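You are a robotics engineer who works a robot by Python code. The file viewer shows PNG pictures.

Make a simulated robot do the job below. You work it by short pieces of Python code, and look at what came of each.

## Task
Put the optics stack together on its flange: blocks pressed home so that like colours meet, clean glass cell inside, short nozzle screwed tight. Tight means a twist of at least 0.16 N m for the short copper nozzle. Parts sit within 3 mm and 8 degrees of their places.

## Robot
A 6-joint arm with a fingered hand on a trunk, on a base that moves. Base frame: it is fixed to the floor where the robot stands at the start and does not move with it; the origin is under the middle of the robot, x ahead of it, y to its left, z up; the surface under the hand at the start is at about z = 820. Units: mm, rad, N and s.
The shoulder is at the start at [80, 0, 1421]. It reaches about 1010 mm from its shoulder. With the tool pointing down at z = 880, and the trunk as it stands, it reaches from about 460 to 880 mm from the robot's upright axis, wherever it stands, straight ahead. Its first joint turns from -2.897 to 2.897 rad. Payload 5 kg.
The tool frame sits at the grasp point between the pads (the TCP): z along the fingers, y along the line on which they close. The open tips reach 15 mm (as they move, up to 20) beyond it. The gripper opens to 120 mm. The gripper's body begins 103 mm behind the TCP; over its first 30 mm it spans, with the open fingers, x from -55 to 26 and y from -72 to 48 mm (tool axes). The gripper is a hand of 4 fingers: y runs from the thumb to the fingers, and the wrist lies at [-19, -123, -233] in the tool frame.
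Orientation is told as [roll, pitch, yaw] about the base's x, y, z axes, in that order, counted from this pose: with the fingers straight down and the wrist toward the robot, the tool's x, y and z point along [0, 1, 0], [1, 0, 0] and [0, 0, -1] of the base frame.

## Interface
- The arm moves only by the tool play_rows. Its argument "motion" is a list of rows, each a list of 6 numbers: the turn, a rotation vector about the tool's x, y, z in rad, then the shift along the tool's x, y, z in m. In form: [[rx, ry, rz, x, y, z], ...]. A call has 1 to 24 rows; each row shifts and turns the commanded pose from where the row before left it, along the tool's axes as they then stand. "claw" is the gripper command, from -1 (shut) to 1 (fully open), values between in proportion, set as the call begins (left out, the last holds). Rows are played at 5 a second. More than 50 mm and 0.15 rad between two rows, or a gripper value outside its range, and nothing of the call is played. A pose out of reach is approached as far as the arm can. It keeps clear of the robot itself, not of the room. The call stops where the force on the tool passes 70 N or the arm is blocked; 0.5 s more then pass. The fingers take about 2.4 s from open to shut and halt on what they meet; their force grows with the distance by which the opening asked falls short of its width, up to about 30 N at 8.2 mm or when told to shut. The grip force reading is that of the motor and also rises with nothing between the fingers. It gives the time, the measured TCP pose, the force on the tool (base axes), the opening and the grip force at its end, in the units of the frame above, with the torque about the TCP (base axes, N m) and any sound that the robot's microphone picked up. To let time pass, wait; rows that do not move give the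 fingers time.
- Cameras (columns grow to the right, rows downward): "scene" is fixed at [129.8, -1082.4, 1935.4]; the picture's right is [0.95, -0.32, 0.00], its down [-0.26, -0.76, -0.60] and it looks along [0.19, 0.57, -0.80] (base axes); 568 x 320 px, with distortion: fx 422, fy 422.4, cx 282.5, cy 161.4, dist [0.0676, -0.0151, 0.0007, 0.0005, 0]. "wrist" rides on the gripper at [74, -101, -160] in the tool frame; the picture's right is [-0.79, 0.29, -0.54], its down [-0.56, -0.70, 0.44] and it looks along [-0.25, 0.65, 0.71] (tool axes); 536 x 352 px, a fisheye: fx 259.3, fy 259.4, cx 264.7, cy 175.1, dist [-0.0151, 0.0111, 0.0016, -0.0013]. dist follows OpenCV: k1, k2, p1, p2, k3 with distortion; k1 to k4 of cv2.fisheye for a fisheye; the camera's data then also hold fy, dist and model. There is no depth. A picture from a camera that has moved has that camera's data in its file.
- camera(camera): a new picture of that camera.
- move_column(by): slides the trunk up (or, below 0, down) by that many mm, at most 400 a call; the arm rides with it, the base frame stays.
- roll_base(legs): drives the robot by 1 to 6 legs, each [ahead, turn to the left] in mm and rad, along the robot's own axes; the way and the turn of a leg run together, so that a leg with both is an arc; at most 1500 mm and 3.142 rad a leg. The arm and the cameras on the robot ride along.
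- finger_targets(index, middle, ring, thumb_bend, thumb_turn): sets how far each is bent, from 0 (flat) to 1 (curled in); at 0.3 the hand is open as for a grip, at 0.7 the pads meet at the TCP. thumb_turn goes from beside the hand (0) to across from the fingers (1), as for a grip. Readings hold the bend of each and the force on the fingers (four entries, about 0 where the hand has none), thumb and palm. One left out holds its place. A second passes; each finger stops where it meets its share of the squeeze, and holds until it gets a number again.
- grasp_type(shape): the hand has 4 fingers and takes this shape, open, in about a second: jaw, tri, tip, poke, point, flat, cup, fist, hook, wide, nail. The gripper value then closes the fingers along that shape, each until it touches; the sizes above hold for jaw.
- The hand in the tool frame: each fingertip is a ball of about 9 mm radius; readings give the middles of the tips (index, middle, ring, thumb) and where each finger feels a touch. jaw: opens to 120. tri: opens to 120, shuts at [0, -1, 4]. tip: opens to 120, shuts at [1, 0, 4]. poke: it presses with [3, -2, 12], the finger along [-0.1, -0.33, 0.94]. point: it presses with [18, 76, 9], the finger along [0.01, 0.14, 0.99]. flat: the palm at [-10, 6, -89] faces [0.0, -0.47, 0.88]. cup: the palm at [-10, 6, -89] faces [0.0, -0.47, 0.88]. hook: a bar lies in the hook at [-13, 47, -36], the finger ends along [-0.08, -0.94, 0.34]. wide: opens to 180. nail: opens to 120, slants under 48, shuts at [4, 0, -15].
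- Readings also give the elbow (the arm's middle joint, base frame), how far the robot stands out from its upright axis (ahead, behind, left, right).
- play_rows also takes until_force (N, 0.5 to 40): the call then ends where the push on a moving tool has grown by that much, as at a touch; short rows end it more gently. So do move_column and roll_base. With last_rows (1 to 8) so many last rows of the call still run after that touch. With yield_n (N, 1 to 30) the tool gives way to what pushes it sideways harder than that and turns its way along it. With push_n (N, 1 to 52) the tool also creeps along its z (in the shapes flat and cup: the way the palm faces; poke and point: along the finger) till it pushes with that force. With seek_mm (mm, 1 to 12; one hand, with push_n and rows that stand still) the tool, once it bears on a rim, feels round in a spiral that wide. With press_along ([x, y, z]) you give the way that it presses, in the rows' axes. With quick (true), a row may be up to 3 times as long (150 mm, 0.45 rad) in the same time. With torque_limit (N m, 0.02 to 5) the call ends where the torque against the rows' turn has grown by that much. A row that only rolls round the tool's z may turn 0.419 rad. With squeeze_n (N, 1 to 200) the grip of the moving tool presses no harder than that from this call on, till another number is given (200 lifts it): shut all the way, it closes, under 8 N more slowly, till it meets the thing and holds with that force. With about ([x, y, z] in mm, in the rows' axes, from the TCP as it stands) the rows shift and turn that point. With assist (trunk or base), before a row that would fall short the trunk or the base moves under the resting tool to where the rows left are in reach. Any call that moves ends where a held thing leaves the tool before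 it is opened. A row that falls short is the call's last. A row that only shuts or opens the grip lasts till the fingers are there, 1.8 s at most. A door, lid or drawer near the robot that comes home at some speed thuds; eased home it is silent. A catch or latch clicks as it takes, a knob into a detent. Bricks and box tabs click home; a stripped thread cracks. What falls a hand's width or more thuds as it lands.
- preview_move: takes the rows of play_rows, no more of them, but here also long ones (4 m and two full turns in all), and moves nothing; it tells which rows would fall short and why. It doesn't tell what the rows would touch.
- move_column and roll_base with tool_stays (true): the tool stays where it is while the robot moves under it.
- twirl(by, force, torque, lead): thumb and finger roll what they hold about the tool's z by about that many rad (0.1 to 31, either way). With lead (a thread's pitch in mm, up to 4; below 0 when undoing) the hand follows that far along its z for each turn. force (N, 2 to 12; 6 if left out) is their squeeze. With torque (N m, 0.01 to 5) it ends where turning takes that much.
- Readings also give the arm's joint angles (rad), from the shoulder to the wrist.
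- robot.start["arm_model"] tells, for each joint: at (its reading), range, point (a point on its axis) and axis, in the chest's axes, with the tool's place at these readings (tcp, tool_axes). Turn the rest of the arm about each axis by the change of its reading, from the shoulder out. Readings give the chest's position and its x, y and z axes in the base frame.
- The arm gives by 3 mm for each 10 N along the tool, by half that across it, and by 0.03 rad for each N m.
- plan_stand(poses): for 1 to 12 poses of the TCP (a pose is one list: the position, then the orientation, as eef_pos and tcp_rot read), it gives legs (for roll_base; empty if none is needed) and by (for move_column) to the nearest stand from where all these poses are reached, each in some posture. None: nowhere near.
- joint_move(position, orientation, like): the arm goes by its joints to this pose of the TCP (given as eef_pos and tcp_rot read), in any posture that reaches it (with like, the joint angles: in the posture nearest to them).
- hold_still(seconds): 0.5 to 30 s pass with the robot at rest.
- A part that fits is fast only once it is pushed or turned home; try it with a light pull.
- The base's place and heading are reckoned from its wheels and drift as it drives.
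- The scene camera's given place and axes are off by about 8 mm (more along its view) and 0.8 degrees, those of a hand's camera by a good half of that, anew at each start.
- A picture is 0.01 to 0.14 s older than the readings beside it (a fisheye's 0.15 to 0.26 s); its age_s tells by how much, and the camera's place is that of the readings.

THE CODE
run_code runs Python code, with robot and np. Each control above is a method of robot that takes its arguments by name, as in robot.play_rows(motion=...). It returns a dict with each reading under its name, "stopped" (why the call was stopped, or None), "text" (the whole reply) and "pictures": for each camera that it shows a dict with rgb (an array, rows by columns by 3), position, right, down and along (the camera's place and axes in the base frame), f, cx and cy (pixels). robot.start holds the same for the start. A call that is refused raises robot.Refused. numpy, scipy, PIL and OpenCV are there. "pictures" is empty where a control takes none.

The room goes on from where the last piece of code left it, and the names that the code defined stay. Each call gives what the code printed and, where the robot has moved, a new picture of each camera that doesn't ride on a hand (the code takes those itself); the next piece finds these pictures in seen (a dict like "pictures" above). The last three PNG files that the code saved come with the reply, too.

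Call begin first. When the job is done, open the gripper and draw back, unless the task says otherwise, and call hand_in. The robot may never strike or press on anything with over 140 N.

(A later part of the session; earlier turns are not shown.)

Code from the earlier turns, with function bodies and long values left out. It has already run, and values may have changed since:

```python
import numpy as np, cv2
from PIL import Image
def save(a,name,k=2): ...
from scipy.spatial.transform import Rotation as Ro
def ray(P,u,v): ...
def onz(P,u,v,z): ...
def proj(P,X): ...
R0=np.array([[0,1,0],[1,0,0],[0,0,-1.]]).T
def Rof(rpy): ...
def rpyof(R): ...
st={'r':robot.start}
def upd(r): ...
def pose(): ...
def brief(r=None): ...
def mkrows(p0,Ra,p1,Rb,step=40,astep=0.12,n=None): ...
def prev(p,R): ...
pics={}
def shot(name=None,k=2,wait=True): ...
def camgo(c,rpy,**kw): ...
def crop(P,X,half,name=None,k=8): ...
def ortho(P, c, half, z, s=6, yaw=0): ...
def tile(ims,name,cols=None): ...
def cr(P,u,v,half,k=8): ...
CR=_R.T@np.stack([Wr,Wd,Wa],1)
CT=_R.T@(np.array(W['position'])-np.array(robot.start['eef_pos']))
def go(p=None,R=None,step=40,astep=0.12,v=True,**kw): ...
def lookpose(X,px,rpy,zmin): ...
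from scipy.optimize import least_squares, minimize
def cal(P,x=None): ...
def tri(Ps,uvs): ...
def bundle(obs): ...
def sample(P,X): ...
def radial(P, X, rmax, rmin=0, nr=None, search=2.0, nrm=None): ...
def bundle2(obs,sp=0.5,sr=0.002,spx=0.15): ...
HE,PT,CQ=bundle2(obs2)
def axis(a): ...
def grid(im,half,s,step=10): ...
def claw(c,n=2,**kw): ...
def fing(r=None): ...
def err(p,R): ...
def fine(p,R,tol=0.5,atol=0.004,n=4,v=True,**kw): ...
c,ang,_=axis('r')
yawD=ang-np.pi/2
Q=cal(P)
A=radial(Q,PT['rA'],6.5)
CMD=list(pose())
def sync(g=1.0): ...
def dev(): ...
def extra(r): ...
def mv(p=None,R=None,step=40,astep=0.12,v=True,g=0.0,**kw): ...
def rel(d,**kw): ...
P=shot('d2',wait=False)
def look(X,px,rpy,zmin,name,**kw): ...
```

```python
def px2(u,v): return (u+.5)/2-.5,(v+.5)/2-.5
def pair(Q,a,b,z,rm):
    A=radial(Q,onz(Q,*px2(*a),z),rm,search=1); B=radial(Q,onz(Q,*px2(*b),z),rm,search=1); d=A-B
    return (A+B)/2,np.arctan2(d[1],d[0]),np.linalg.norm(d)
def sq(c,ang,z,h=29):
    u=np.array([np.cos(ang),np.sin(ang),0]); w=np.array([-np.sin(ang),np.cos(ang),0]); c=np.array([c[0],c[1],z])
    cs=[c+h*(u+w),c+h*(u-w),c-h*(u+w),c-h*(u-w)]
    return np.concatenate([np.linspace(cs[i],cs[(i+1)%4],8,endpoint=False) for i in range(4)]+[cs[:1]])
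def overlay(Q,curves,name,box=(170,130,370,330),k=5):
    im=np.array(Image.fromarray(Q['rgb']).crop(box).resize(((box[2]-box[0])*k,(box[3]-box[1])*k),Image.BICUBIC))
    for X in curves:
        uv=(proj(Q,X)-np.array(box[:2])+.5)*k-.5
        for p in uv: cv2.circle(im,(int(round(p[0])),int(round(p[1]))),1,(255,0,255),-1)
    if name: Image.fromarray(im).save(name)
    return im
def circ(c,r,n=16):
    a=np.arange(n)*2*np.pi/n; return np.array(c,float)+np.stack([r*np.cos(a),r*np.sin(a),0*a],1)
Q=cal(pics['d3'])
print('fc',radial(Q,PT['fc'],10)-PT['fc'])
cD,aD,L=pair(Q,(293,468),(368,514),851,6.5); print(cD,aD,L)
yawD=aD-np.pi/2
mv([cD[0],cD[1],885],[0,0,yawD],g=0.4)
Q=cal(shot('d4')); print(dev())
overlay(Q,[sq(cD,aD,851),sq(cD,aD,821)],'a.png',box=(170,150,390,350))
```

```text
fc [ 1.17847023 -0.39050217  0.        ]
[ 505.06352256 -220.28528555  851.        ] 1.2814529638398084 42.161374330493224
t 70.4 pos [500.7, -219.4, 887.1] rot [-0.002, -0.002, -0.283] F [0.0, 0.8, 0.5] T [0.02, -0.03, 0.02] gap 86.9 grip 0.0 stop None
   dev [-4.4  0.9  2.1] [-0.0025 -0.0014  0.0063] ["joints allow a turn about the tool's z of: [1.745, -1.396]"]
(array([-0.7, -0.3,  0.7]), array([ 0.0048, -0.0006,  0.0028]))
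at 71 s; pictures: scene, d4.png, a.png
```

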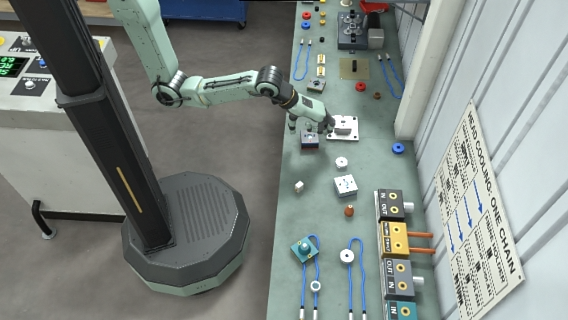

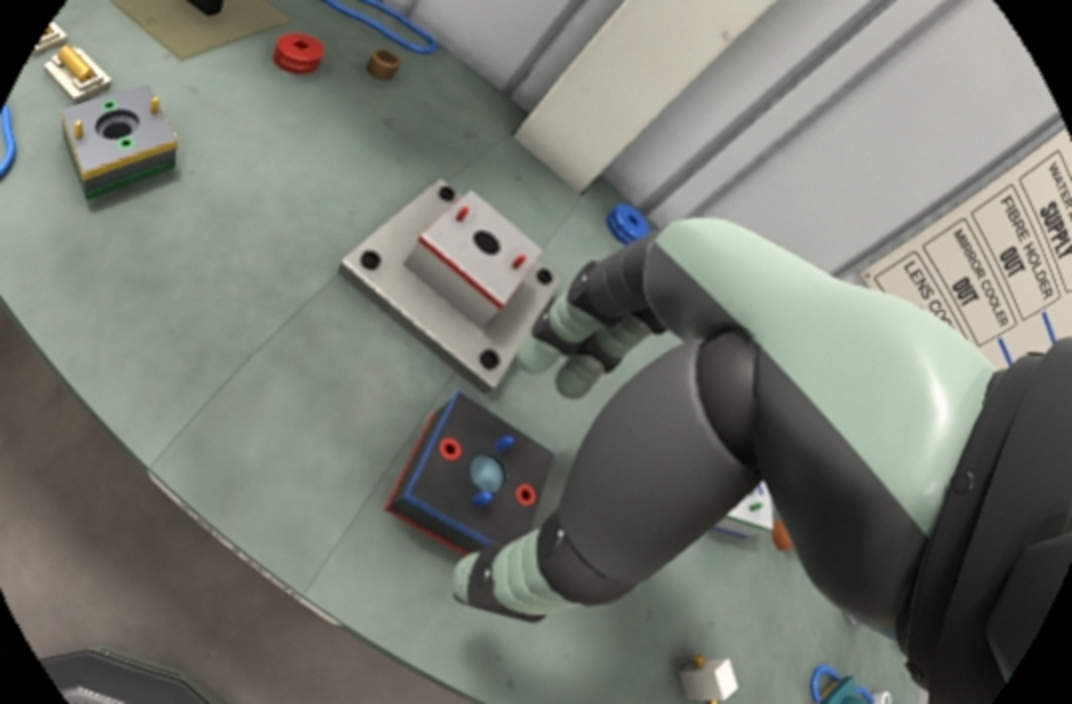

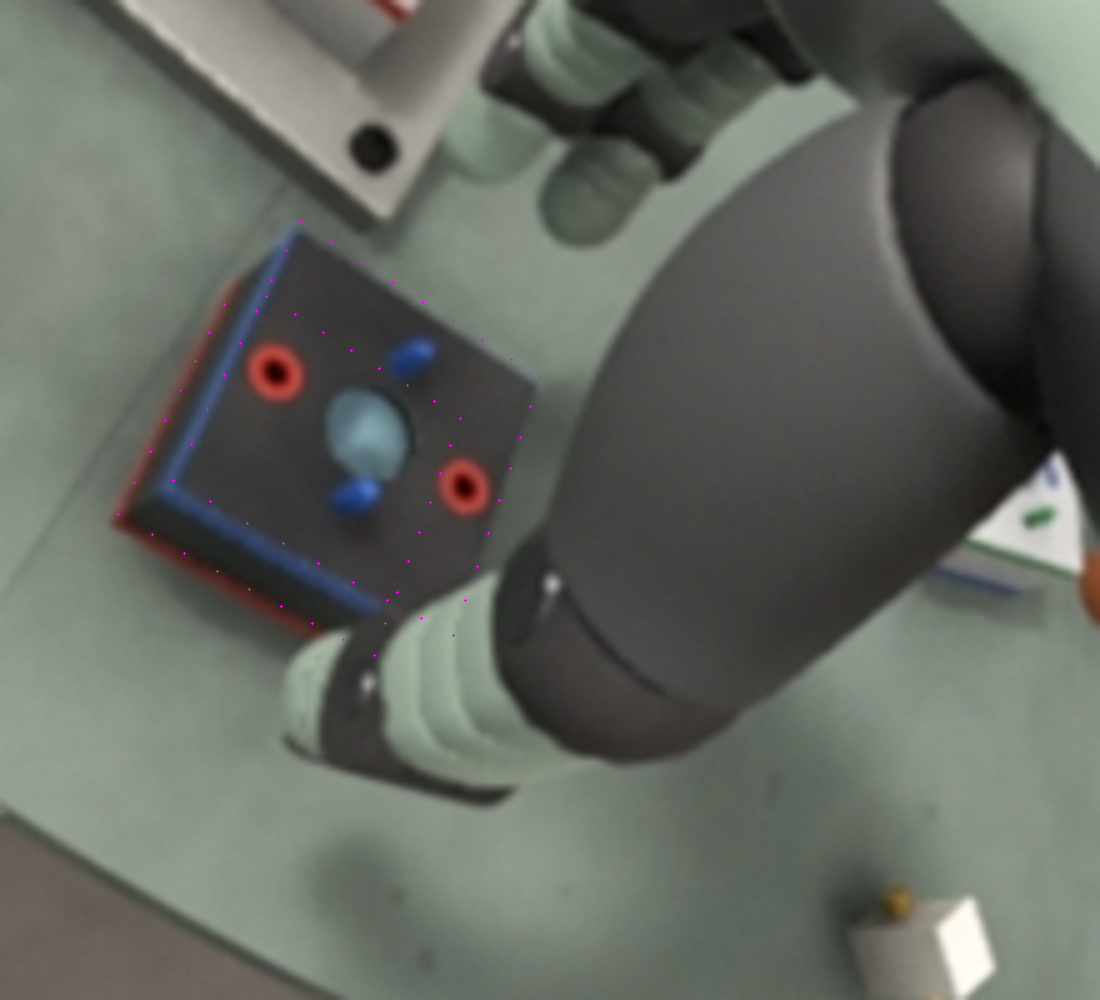

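```python
cD,aD,L=pair(Q,(450,449),(526,495),851,6.5); print(cD,aD,L)
claw(0.28,3)
mv([cD[0],cD[1],845],[0,0,aD-np.pi/2],step=10,until_force=5)
Q=cal(shot('d5')); print(dev())
a=overlay(Q,[sq(cD,aD,851),sq(cD,aD,821)],None,box=(170,150,330,330))
claw(-1,8,squeeze_n=30); brief(); fing(); print(extra(st['r']))
Q=cal(shot('d6')); print(dev())
b=overlay(Q,[sq(cD,aD,851),sq(cD,aD,821)],None,box=(170,150,330,330))
tile([a,b],'a.png')
```

```text
[ 503.77153357 -220.04743858  851.        ] 1.2787780768605927 42.08552697164093
t 74.2 pos [504.0, -219.7, 844.5] rot [0.002, 0.0, -0.293] F [0.0, -0.5, -0.4] T [0.0, 0.04, -0.01] gap 76.6 grip 0.1 stop None
   dev [ 0.2  0.3 -0.5] [ 0.0019 -0.0006 -0.001 ] ["joints allow a turn about the tool's z of: [1.92, -1.745]"]
(array([ 0.1,  0.2, -0.4]), array([ 0.0019, -0.0006, -0.001 ]))
t 77.3 pos [505.0, -219.1, 844.5] rot [0.003, 0.002, -0.291] F [-0.4, 0.7, 0.2] T [0.0, 0.04, 0.04] gap 47.8 grip 30.3 stop None
gap 47.8 grip 30.3 bend [0.53, 0.53, 1.0, 0.55, 1.0] ff [14.7, 14.8, 0.1, 0.0, 30.1, 0.0] tips [[11.0, 34.7, 4.9], [-11.6, 34.5, 3.7], [-33.4, -5.3, -77.0], [0.2, -35.4, 3.3]] [('touch', [[11.0, 29.1, 5.3], [-12.6, 29.3, 5.0], None, [0.5, -28.8, 3.1]])]
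['mean force: [-0.07, 0.09, -0.05]', 'touch: [[11.0, 29.1, 5.3], [-12.6, 29.3, 5.0], -, [0.5, -28.8, 3.1]]', "joints allow a turn about the tool's z of: [1.92, -1.745]"]
(array([ 1.2,  0.9, -0.5]), array([0.0034, 0.0011, 0.001 ]))
at 78 s; pictures: scene, d5.png, d6.png, a.png
```

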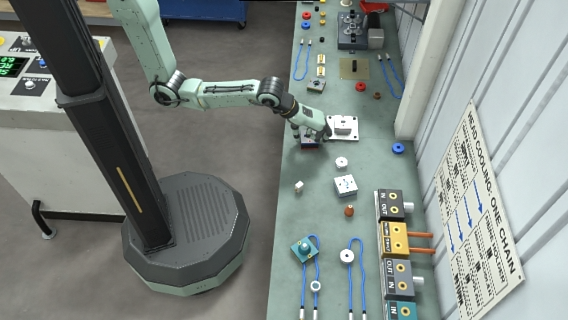

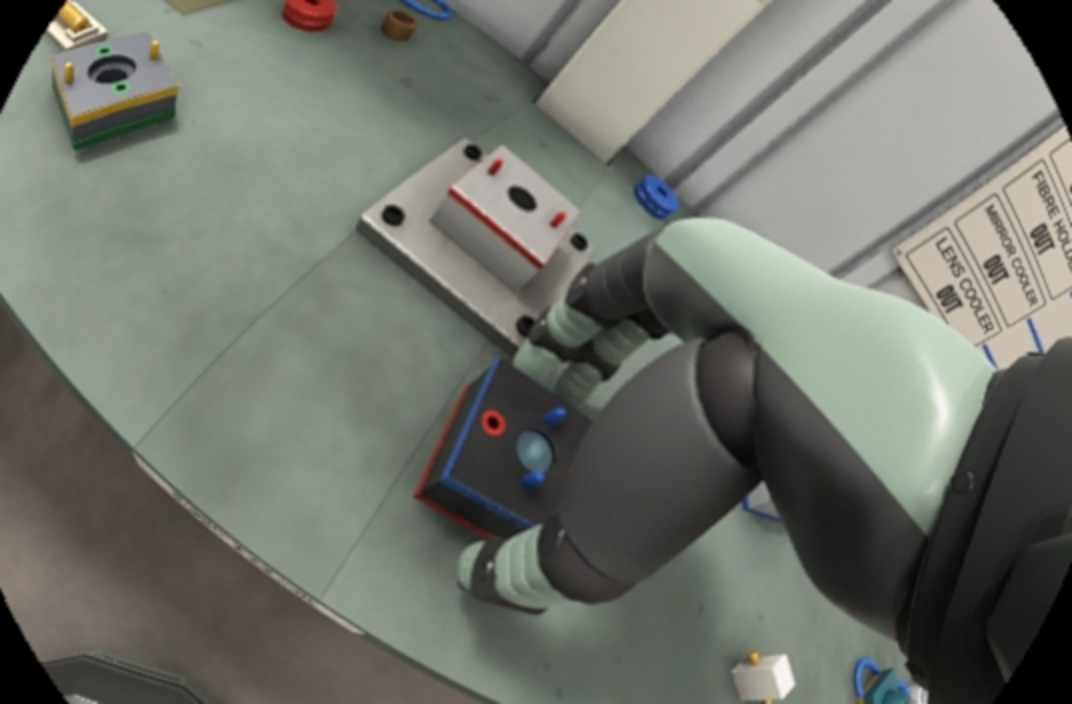

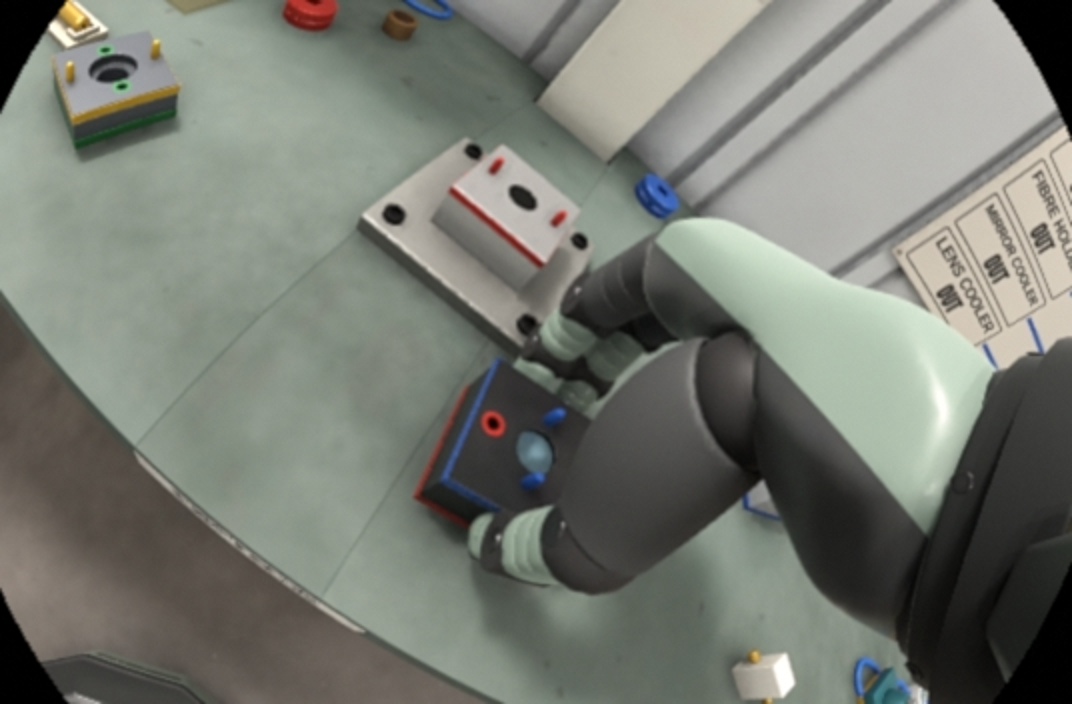

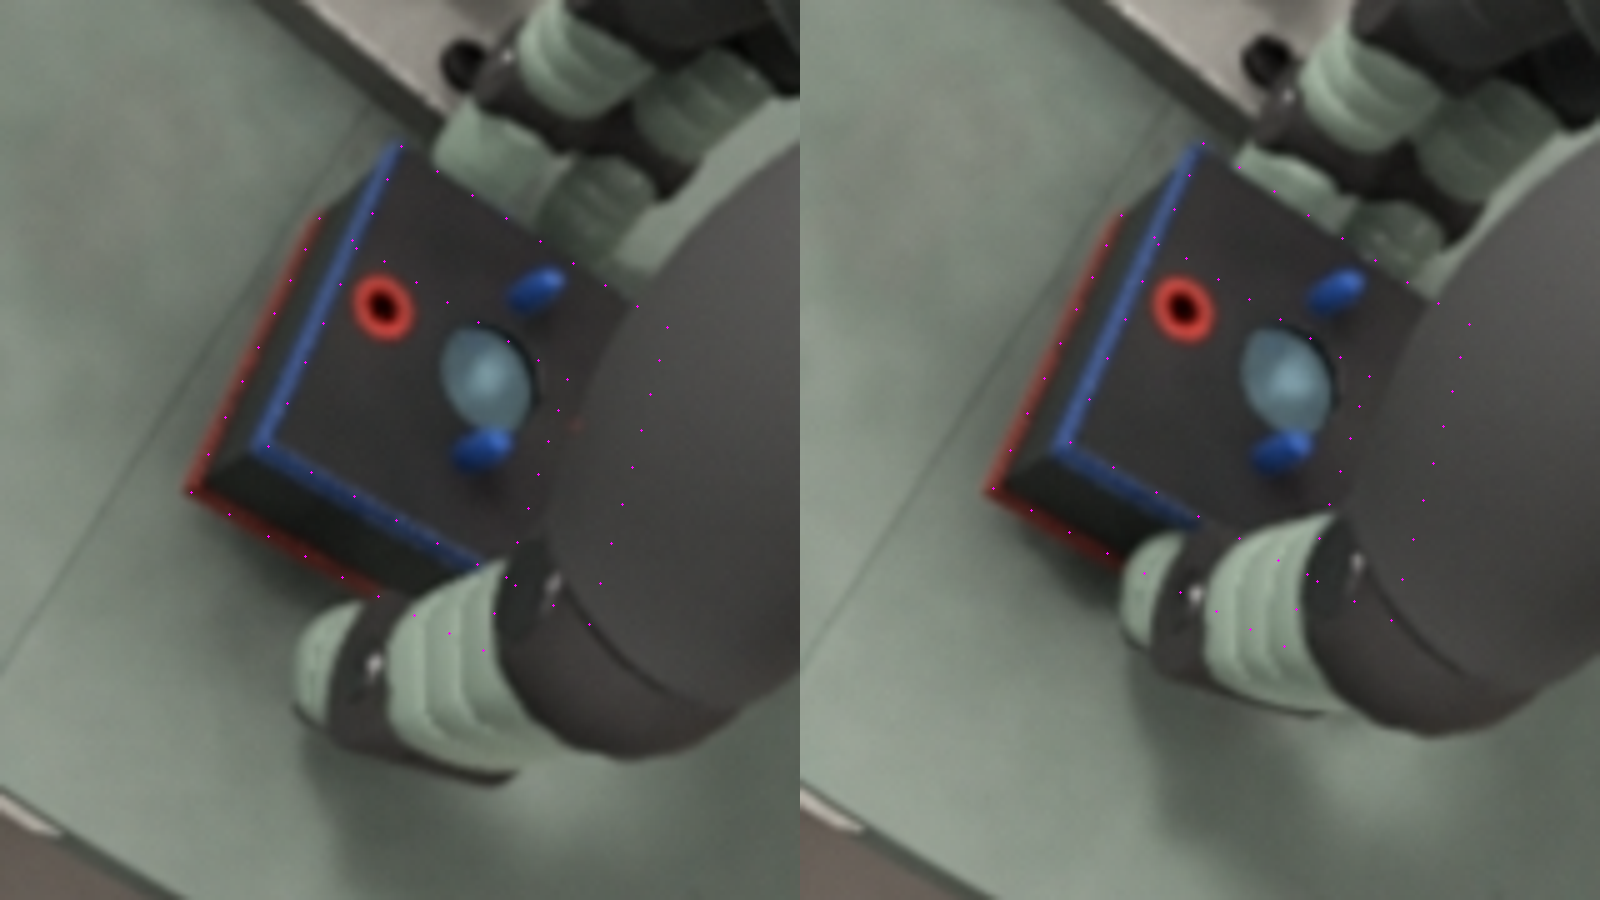

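```python
def toolcam(P):
    # camera in a frame tied to the tool, laid like the base frame at rpy=0 (x = tool y, y = tool x, z up), origin TCP
    Q=dict(P); Q['position']=R0@CT; Q['right'],Q['down'],Q['along']=(R0@CR).T
    return cal(Q)
T6=toolcam(pics['d6']); A6=radial(T6,onz(T6,*px2(492,423),6.5),6.5,search=1); print('ring in hand before lift',A6)
FC=PT['fc'].copy(); YAW=-0.398
rel([0,0,20],step=8); rel([0,0,50],step=20)
mv([FC[0],FC[1],915],[0,0,YAW],step=25)
mv([FC[0],FC[1],900],step=8)
P=shot('p1'); print(dev()); fing(); print(extra(st['r']))
T=toolcam(P); A=radial(T,A6,6.5,search=1.5); print('ring in hand',A)
Q=cal(P)
overlay(Q,[sq(FC,YAW,857.5),sq(FC,YAW,829,55),circ(PT['s4'],5),circ(PT['s1'],5),circ(PT['s3'],5)],'a.png',box=(150,150,330,330),k=6)
```

```text
ring in hand before lift [-0.14043736 22.21631283  6.5       ]
t 78.8 pos [505.4, -219.8, 864.2] rot [0.002, 0.003, -0.293] F [0.8, 1.2, -1.4] T [0.02, -0.01, 0.01] gap 47.6 grip 30.2 stop None
   dev [ 1.6  0.2 -0.8] [ 0.0028  0.0023 -0.001 ] ['touch: [[11.3, 29.3, 4.8], [-12.3, 28.2, 4.6], -, [0.4, -28.8, 3.6]]', "joints allow a turn about the tool's z of: [1.745, -1.571]"]
t 79.8 pos [504.8, -221.0, 913.3] rot [0.002, 0.001, -0.293] F [0.1, 0.0, -2.1] T [0.0, -0.02, 0.03] gap 47.6 grip 29.7 stop None
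   dev [ 1.  -1.  -1.7] [ 0.0022  0.0004 -0.001 ] ['touch: [[11.1, 28.8, 5.1], [-12.2, 29.0, 5.2], -, [0.6, -29.7, 3.2]]', "joints allow a turn about the tool's z of: [1.571, -1.222]"]
t 81.6 pos [636.3, -198.4, 911.9] rot [0.001, 0.001, -0.393] F [-0.1, 0.2, -2.6] T [0.0, -0.03, 0.03] gap 47.6 grip 30.4 stop None
   dev [ 2.4  2.4 -3.1] [0.0013 0.0005 0.005 ] ['touch: [[11.0, 28.8, 5.2], [-12.0, 28.8, 5.4], -, [0.9, -28.8, 3.1]]', "joints allow a turn about the tool's z of: [1.745, -2.443]"]
t 82.3 pos [636.3, -199.8, 899.0] rot [0.001, -0.001, -0.393] F [-0.2, -0.4, -1.9] T [-0.03, 0.0, 0.05] gap 47.6 grip 30.9 stop None
   dev [ 2.4  1.  -1. ] [ 0.0005 -0.0013  0.005 ] ['touch: [[11.2, 28.7, 4.8], [-12.2, 28.9, 4.5], -, [0.4, -28.8, 3.5]]', "joints allow a turn about the tool's z of: [1.92, -2.269]"]
(array([ 2.5,  0.9, -0.8]), array([ 0.0005, -0.0013,  0.005 ]))
gap 47.6 grip 30.4 bend [0.53, 0.53, 1.0, 0.55, 1.0] ff [14.6, 14.7, 0.0, 0.0, 29.2, 0.0] tips [[11.0, 34.7, 4.9], [-11.6, 34.5, 3.7], [-33.4, -5.3, -77.0], [0.2, -35.4, 3.3]] [('touch', [[10.7, 28.5, 5.2], [-11.8, 28.7, 6.0], None, [-0.5, -28.2, 3.0]])]
['mean force: [0.24, -0.41, -3.4]', 'touch: [[10.7, 28.5, 5.2], [-11.8, 28.7, 6.0], -, [-0.5, -28.2, 3.0]]']
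ring in hand [-0.28244175 22.38913388  6.5       ]
at 83 s; pictures: scene, p1.png, a.png
```

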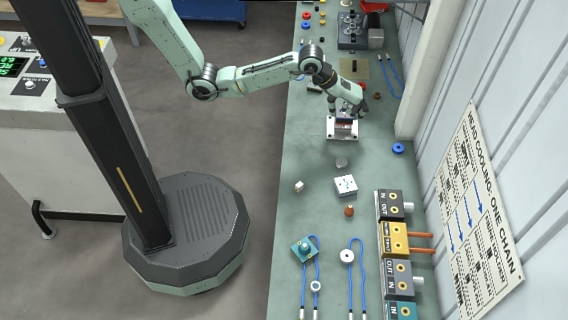

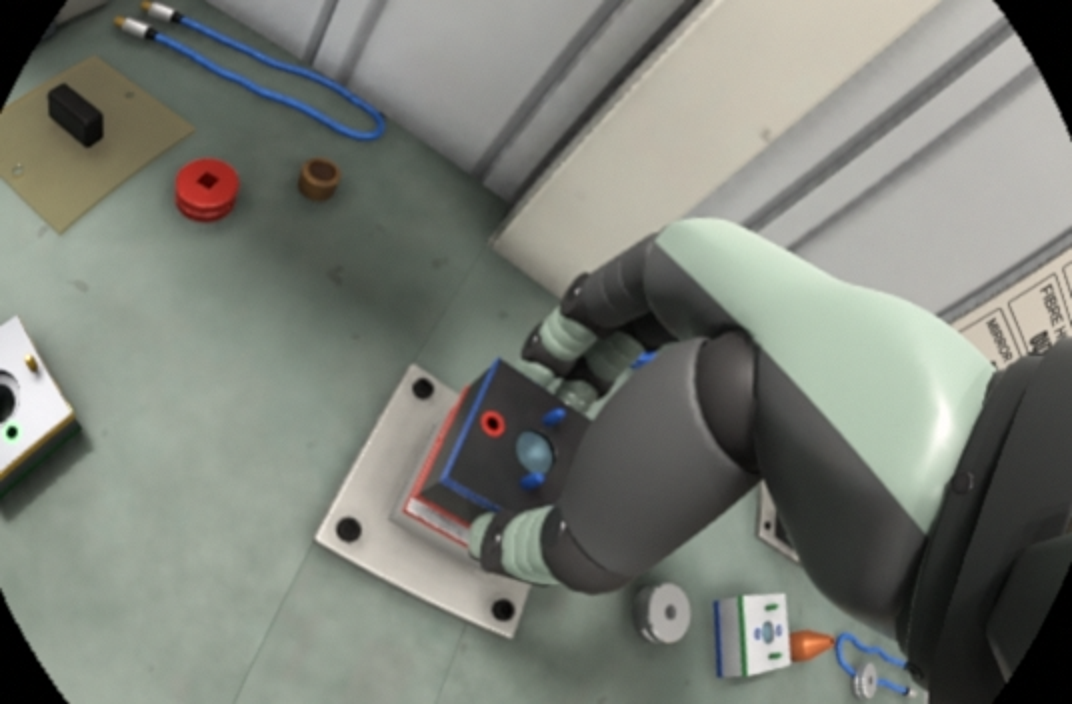

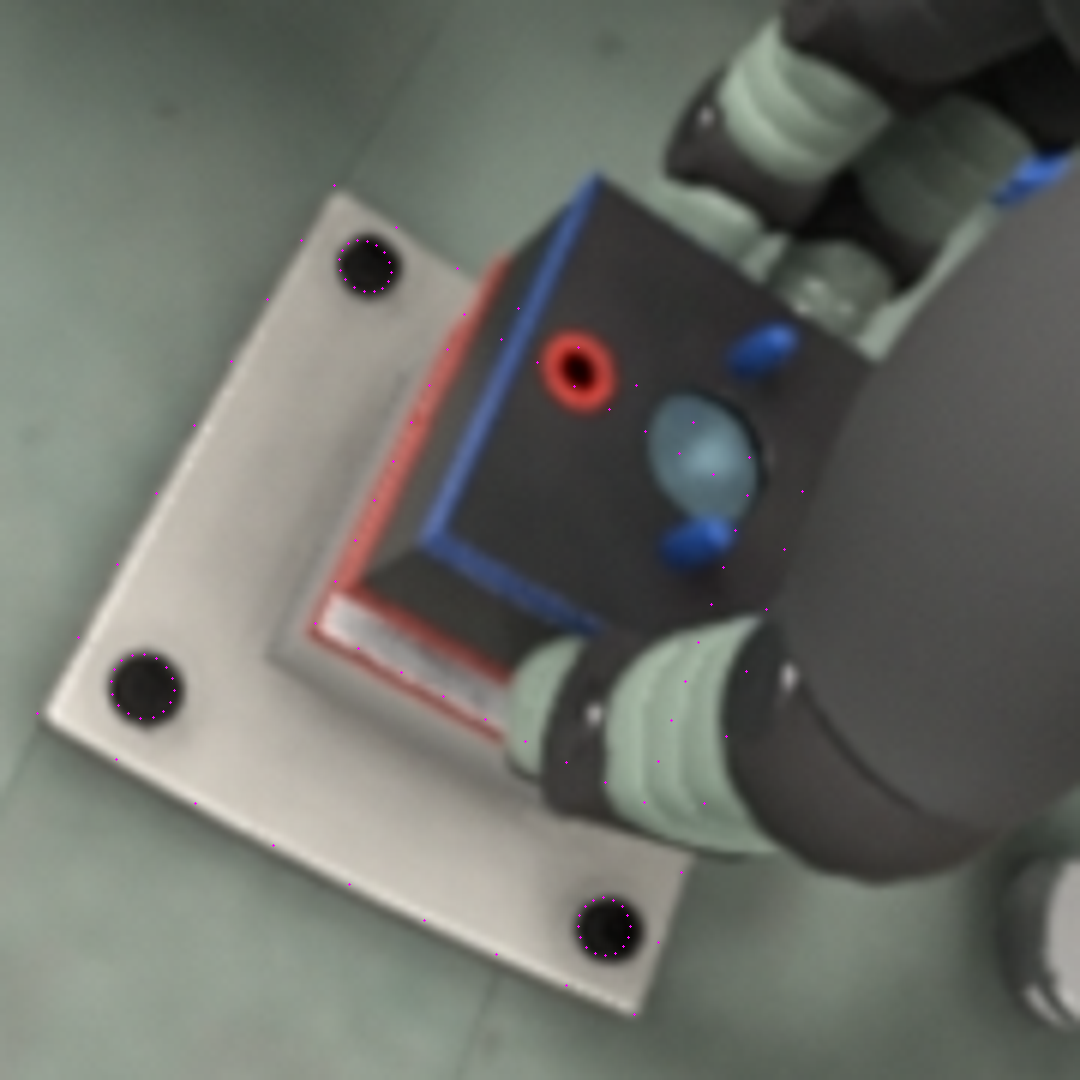

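```python
def vpose(P,names=('s1','s3','s4'),v=True):
    Q=cal(P); uv=[];Xs=[]
    for n in names:
        X=radial(Q,PT[n],7,search=2); uv.append(proj(Q,X)[0]); Xs.append(PT[n])
    def mk(e):
        Q2=dict(Q); Rr=Ro.from_rotvec(e[:3]).as_matrix(); tp=P['tp']
        Q2['position']=tp+Rr@(Q['position']-tp)+e[3:]
        for a in('right','down','along'): Q2[a]=Rr@Q[a]
        return Q2
    s=least_squares(lambda e:np.r_[(proj(mk(e),Xs)-np.array(uv)).ravel()/0.2,e[:3]/0.002,e[3:]/0.8],np.zeros(6),x_scale='jac')
    if v: print('  vpose corr',s.x[3:].round(2),s.x[:3].round(4),'chi2',round(float(np.sum(s.fun**2)),1))
    return P['tp']+s.x[3:],Ro.from_rotvec(s.x[:3]).as_matrix()@P['tR'],mk(s.x)
def align(off,dyaw=0,z=None,name=None,yaw=None,tgt=None,move=True,**kw):
    # off: held part's bottom centre in the hand frame; bring it over the flange axis
    P=shot(name); p,R,Q=vpose(P,**kw); H=R@R0.T; b=p+H@np.array(off); tgt=FC if tgt is None else tgt
    Rt=Rof([0,0,(YAW if yaw is None else yaw)-dyaw]); a=Ro.from_matrix(Rt@R.T).as_rotvec()
    print('  part at',b.round(1),'err',(tgt-b)[:2].round(2),'ang',a.round(4))
    if move:
        CMD[0],CMD[1]=p,R
        pt=np.array([tgt[0],tgt[1],b[2] if z is None else z])-Rt@R0.T@np.array(off)
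        mv(pt,Rt,step=6,v=False)
    return Q
off=np.array([-0.28,1.3,-24.0])
align(off,z=871); Q=align(off,z=870); Q=align(off,move=False,name='p2')
```

```text
vpose corr [ 0.54  0.52 -0.84] [ 0.0003  0.     -0.0001] chi2 2.5
  part at [ 637.1 -198.1  874.3] err [-3.26 -2.72] ang [-0.0008  0.0013 -0.0049]
  vpose corr [-0.27  0.98 -0.23] [0.0002 0.0004 0.0002] chi2 2.1
  part at [ 632.4 -199.5  871.4] err [ 1.48 -1.24] ang [-0.0033 -0.0002  0.0038]
  vpose corr [ 1.5  -0.19  0.2 ] [-0.0002 -0.0001 -0.0004] chi2 4.5
  part at [ 635.5 -201.   868.6] err [-1.63  0.2 ] ang [-0.0048  0.0011  0.0044]
at 85 s; pictures: scene, p2.png
```

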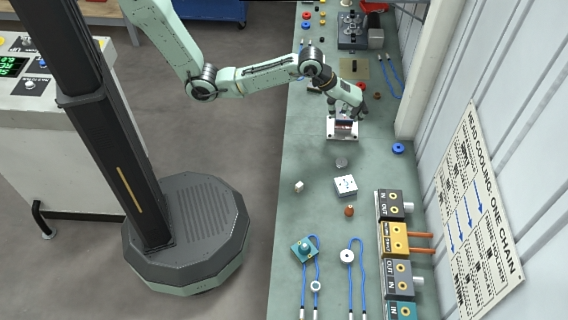

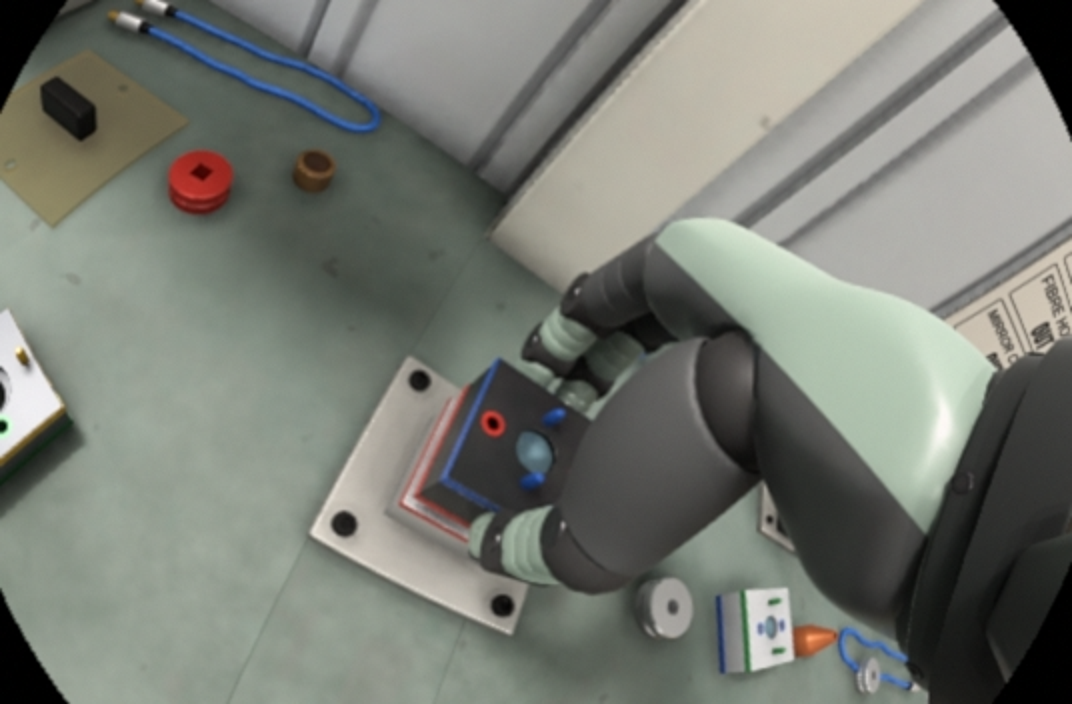

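```python
def align(off,dyaw=0,dz=0,name=None,yaw=None,tgt=None,gain=0.55,**kw):
    P=shot(name); p,R,Q=vpose(P,**kw); H=R@R0.T; b=p+H@np.array(off); tgt=FC if tgt is None else tgt
    Rt=Rof([0,0,(YAW if yaw is None else yaw)-dyaw]); a=Ro.from_matrix(Rt@R.T).as_rotvec()
    print('  part at',b.round(1),'err',(tgt-b)[:2].round(2),'ang',a.round(4),'F',st['r']['mean force'])
    CMD[0],CMD[1]=p,R
    if gain or dz:
        Rn=Ro.from_rotvec(a*gain).as_matrix()@R
        pt=b+np.array([*(gain*(tgt-b)[:2]),dz])-Rn@R0.T@np.array(off)
        mv(pt,Rn,step=6,v=False)
    return Q
align(off,gain=0.5); align(off,gain=0)
rel([0,0,-13],step=1.5,until_force=6)
Q=align(off,gain=0,name='p3')
```

```text
vpose corr [ 1.52 -0.19  0.19] [-0.0001 -0.0002 -0.0003] chi2 4.4
  part at [ 635.4 -200.9  868.6] err [-1.55  0.09] ang [-0.0049  0.0012  0.0043] F [0.55, 0.39, -2.67]
  vpose corr [-0.69  0.04 -0.28] [-0.      0.0004 -0.0002] chi2 1.0
  part at [ 632.6 -201.9  869. ] err [1.26 1.14] ang [ 0.0024 -0.0025 -0.0018] F [1.0, 1.72, -2.28]
t 89.3 pos [633.7, -200.9, 885.3] rot [-0.003, 0.001, -0.394] F [1.2, 4.0, -1.3] T [0.06, -0.01, 0.04] gap 47.6 grip 30.1 stop stopped in row 9: the force on the tool changed by as much as was asked; the commanded pose now lies on the row's line, as far along as the tool got
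   dev [1.3 2.3 5.3] [ 0.     -0.0004  0.0022] ['touch: [[11.0, 29.3, 4.8], [-12.0, 29.3, 4.8], -, [0.0, -29.2, 2.5]]', "joints allow a turn about the tool's z of: [2.443, -2.269]", "stopped in row 9: the force on the tool changed by as much as was asked; the commanded pose now lies on the row's line, as far along as the tool got"]
  vpose corr [-0.25 -0.06  0.77] [-0.0004  0.0007  0.0006] chi2 2.4
  part at [ 633.5 -200.   862.1] err [ 0.32 -0.79] ang [ 0.0009 -0.002  -0.0046] F [1.13, 4.15, -1.23]
at 90 s; pictures: scene, p3.png
```

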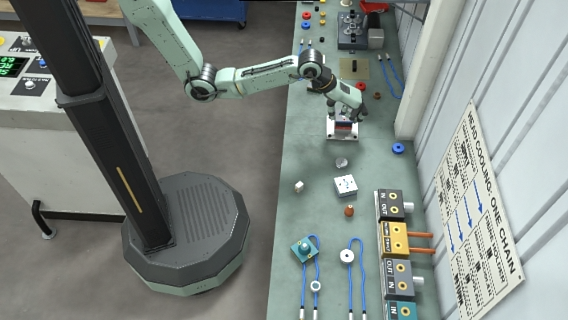

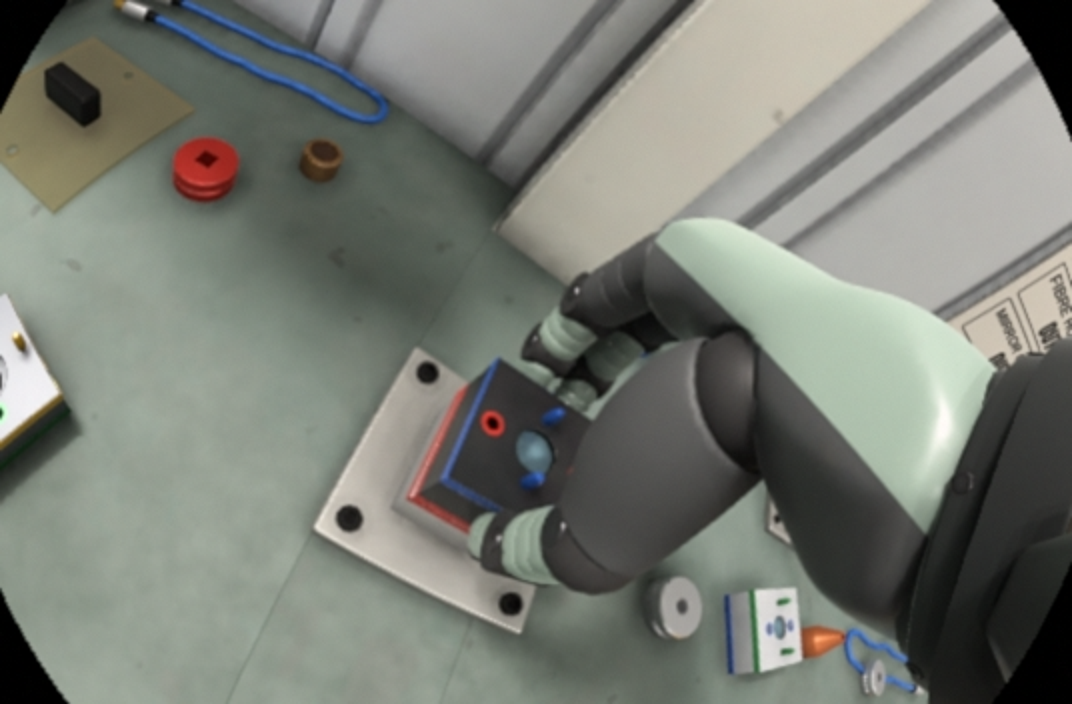

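```python
def push(n,rows=8,**kw):
    r=upd(robot.play_rows(motion=[[0]*6]*rows,push_n=n,**kw)); brief(); print('  ',[e for e in extra(r) if 'joints allow' not in e]); sync(); return r
rel([0.2,0.7,0])
push(8,6); push(15,6); push(25,8)
P=shot('p4'); p,R,Q=vpose(P); print(p); T=toolcam(P); print(radial(T,A6,6.5,search=2)); brief()
```

```text
t 90.3 pos [633.7, -201.2, 885.2] rot [-0.001, -0.001, -0.394] F [0.5, 3.1, 0.0] T [0.04, 0.02, 0.03] gap 47.6 grip 30.1 stop None
   dev [ 0.2 -0.6 -0.9] [-0.0004 -0.0025 -0.0006] ['touch: [[11.2, 29.3, 4.8], [-10.8, 28.1, 4.8], -, [-0.4, -29.1, 2.5]]', "joints allow a turn about the tool's z of: [2.443, -2.269]"]
t 91.7 pos [634.0, -200.8, 885.0] rot [0.001, -0.003, -0.394] F [0.4, 4.1, 6.4] T [0.03, 0.07, 0.02] gap 47.3 grip 30.2 stop None
   ['mean force: [0.09, 3.87, 4.04]', 'touch: [[10.5, 28.6, 5.7], [-10.3, 29.4, 4.6], -, [-0.4, -28.9, 4.1]]', 'heard: snap']
t 93.1 pos [634.0, -201.5, 885.6] rot [-0.002, -0.004, -0.394] F [-1.6, 5.9, 11.3] T [0.08, 0.15, 0.05] gap 47.3 grip 29.6 stop None
   ['mean force: [-0.11, 4.79, 10.74]', 'touch: [[10.3, 27.5, 5.3], [-10.6, 28.1, 4.0], -, [0.7, -29.4, 3.0]]']
t 95.0 pos [633.5, -202.1, 884.3] rot [0.0, -0.008, -0.395] F [-0.9, 6.8, 21.5] T [0.15, 0.25, 0.07] gap 48.3 grip 30.2 stop None
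   ['mean force: [-0.52, 5.68, 20.67]', 'touch: [[10.7, 28.5, 5.0], [-11.5, 28.2, 3.3], -, [-0.3, -30.2, 3.0]]']
  vpose corr [ 0.    0.56 -0.78] [-0.      0.0003 -0.0003] chi2 2.3
[ 633.50368536 -201.53999597  883.42095973]
[ 0.19907375 22.11623196  6.5       ]
t 95.5 pos [633.5, -202.1, 884.2] rot [-0.002, -0.008, -0.395] F [-0.5, 6.2, 22.2] T [0.11, 0.24, 0.04] gap 48.3 grip 30.1 stop None
at 96 s; pictures: scene, p4.png
```

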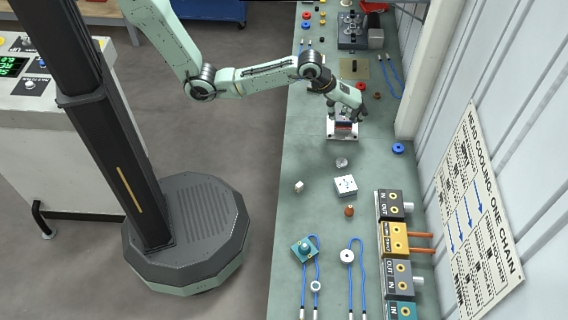

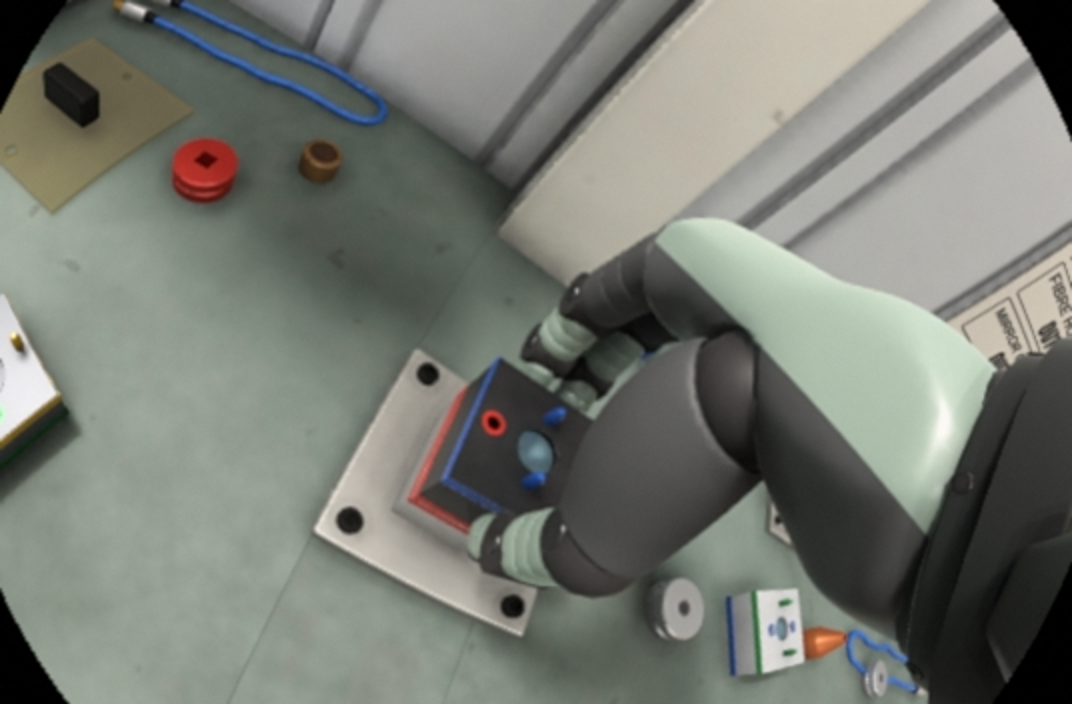

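```python
def zstep(dz,n=1,**kw):
    r=upd(robot.play_rows(motion=[[0,0,0,0,0,-dz/n/1000]]*n+[[0]*6]*2,**kw)); 
    print('z',r['eef_pos'],'F',r.get('mean force',r['contact_force']),r['stopped'],[e for e in extra(r) if 'heard' in e]); return r
zstep(5,3); zstep(2); zstep(1.5); zstep(1.0)
```

```text
z [634.4, -201.8, 884.9] F [-0.06, 3.49, 12.48] None []
z [634.4, -201.9, 885.0] F [0.35, 4.87, 11.09] None []
z [634.3, -202.0, 885.2] F [1.04, 4.91, 7.67] None []
z [634.3, -201.9, 885.3] F [1.18, 3.31, 6.18] None []
at 99 s; pictures: scene
```

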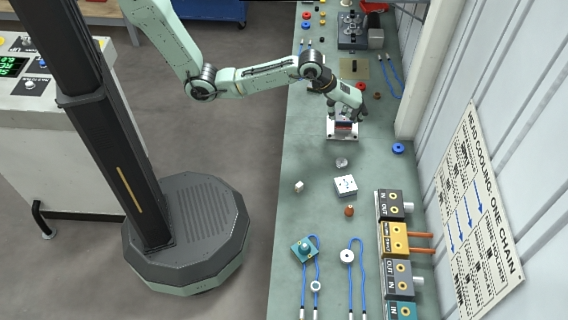

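```python
for i in range(8):
    r=zstep(1.5)
    if r['mean force'][2]<-6 or r['eef_pos'][2]>888.5: break
```

```text
z [634.3, -201.8, 885.4] F [1.49, 2.76, 4.05] None []
z [634.4, -201.8, 885.4] F [-0.36, 3.53, 2.48] None []
z [635.0, -201.7, 886.2] F [2.21, 2.54, -0.44] None []
z [635.0, -201.9, 886.3] F [1.44, 4.44, -1.5] None []
z [634.9, -201.7, 886.4] F [3.07, 2.89, -4.01] None []
z [634.7, -201.6, 886.7] F [4.22, 1.74, -7.28] None []
at 103 s; pictures: scene
```

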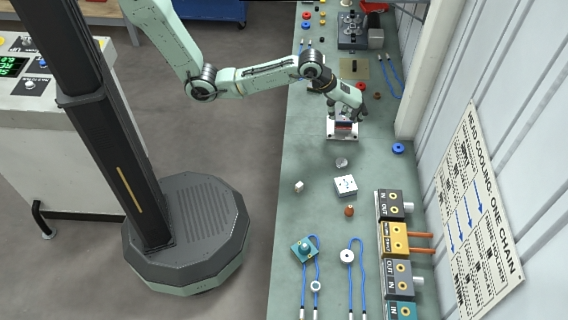

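```python
zstep(-3.5,2)
claw(0.45,6); sync(); brief()
rel([0,0,50],step=15,g=0.5)
look([FC[0],FC[1],865],(200,110),[0,-0.15,-0.4],900,'c1')
P=pics['c1']; print(cal(P)['position'])
p,R,Q=vpose(P,names=('s3','s4'))
u,v=proj(Q,[FC[0],FC[1],865])[0].astype(int)
overlay(Q,[sq(FC,YAW,857.5),sq(FC,YAW,891)],'a.png',box=(u-60,v-60,u+60,v+60),k=8)
```

```text
z [634.7, -201.6, 886.4] F [3.24, 2.1, -2.01] None []
t 106.8 pos [633.5, -201.2, 884.8] rot [0.0, -0.002, -0.397] F [0.0, 0.4, 0.2] T [0.03, 0.0, 0.01] gap 88.1 grip 0.1 stop None
t 108.0 pos [633.4, -203.2, 934.5] rot [0.0, -0.002, -0.397] F [0.2, 0.0, 0.1] T [0.02, 0.02, -0.01] gap 88.1 grip 0.1 stop None
   dev [-0.1 -2.  -0.3] [-0. -0.  0.] ["joints allow a turn about the tool's z of: [1.571, -2.094]"]
t 109.4 pos [460.2, -244.1, 917.7] rot [-0.003, -0.152, -0.399] F [-0.5, -0.1, 0.1] T [-0.01, 0.05, 0.02] gap 88.1 grip 0.0 stop None
   dev [ 0.6 -2.3  4.8] [-0.0035 -0.0007  0.0005] ["joints allow a turn about the tool's z of: [1.745, -1.396]"]
[ 374.24778821 -124.78587211 1063.58227752]
  vpose corr [-0.91 -0.15 -0.21] [0.     0.0006 0.0001] chi2 2.5
at 110 s; pictures: scene, c1.png, a.png
```

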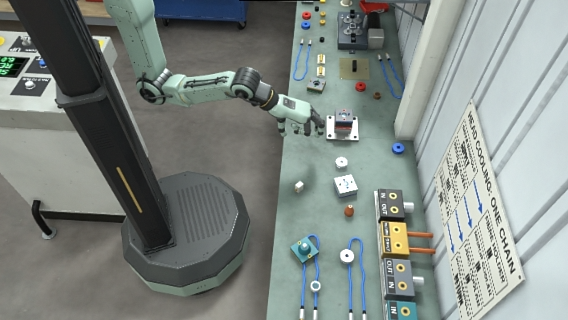

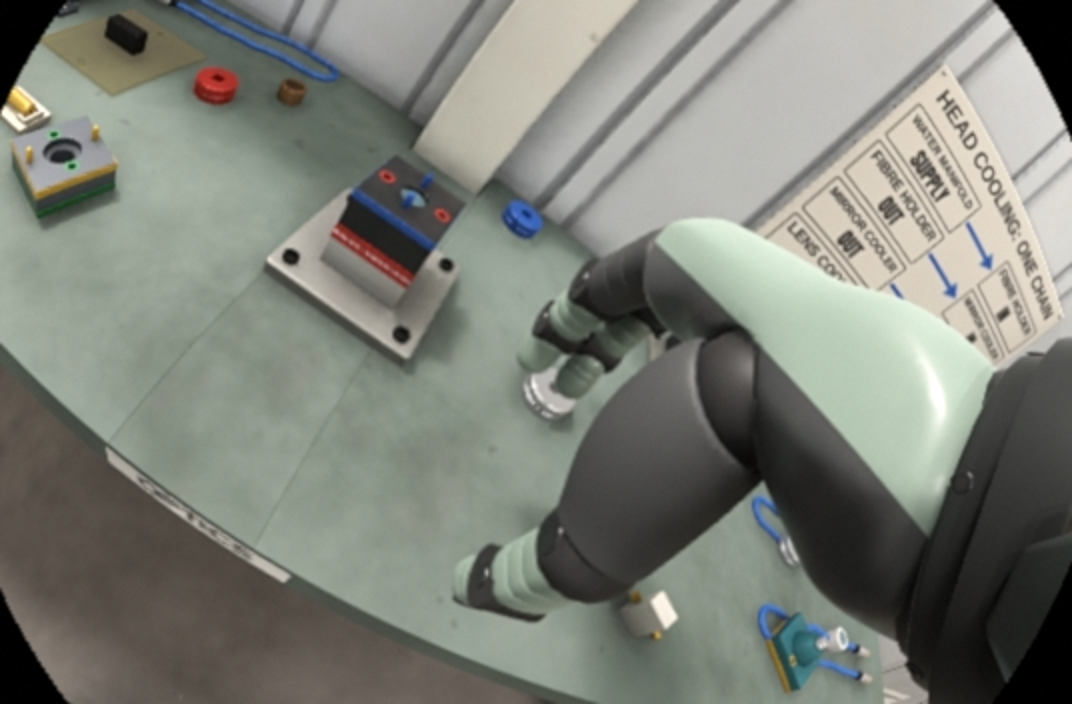

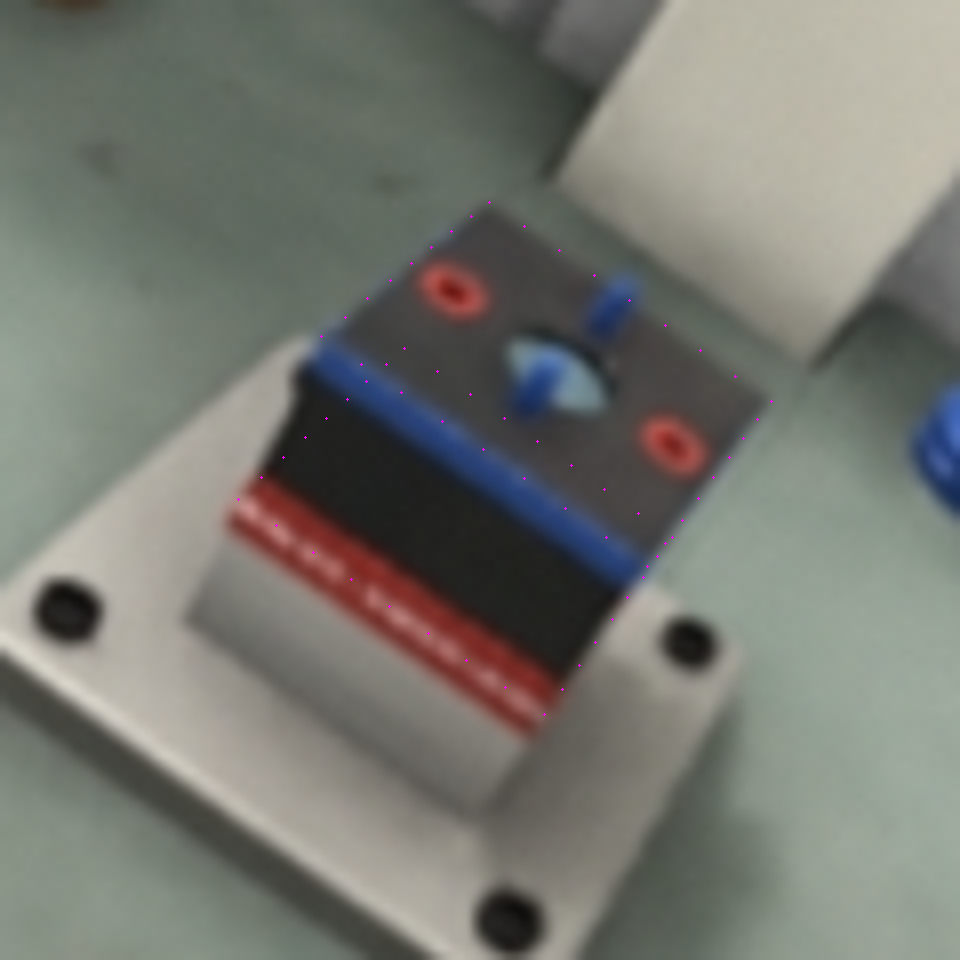

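```python
def face(Q,c,ang,z0,z1,s=10,h=29,w=40):
    # side face whose outward normal has direction ang, straightened; ticks each 5 mm
    n=np.array([np.cos(ang),np.sin(ang),0]); t=np.array([-np.sin(ang),np.cos(ang),0])
    a=(np.arange(2*w*s)+.5)/s-w; z=z1-(np.arange(int((z1-z0)*s))+.5)/s
    A,Z=np.meshgrid(a,z); X=np.array([c[0],c[1],0])+h*n+A[...,None]*t+Z[...,None]*np.array([0,0,1.])
    uv=proj(Q,X.reshape(-1,3)).reshape(*A.shape,2).astype(np.float32)
    im=cv2.remap(Q['rgb'],uv[...,0],uv[...,1],cv2.INTER_CUBIC); raw=im.copy()
    for zz in range(int(np.ceil(z0/5)*5),int(z1),5):
        y=int((z1-zz)*s); cv2.line(im,(0,y),(25,y),(255,255,0),1); cv2.line(im,(im.shape[1]-25,y),(im.shape[1],y),(255,255,0),1)
        if zz%10==0: cv2.putText(im,str(zz),(28,y+5),0,0.5,(255,255,0),1)
    for aa in(-h,h): cv2.line(im,(int((aa+w)*s),0),(int((aa+w)*s),20),(255,255,0),1)
    return im
a=face(Q,FC,YAW+np.pi,820,900,s=8)
b=face(cal(pics['d5']),cD,aD+np.pi/2,790,870,s=8)
c2=face(CQ['f4'],axis('r')[0],axis('r')[1]-np.pi/2,790,870,s=8)
tile([a,b],'a.png')
# table height from dark specks and seams
print(tri([CQ['f2'],CQ['f4'],CQ['f3'],CQ['v1'],CQ['f6']],[px2(279,179),px2(69,313),px2(120,245),px2(305,139),px2(502,285)]))
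print(tri([CQ['g1'],CQ['g2'],CQ['f6'],CQ['f1']],[px2(400,288),px2(283,252),px2(336,155),px2(297,87)]))
print(tri([CQ['f2'],CQ['f4'],CQ['f3'],CQ['v1']],[px2(506,214),px2(208,109),px2(320,120),px2(559,168)]))
```

```text
[ 755.86565768 -122.47185304  816.95050127]
[729.62973198  45.8197138  818.91685482]
[ 789.52487099 -300.31091324  819.52738612]
at 110 s; pictures: a.png
```

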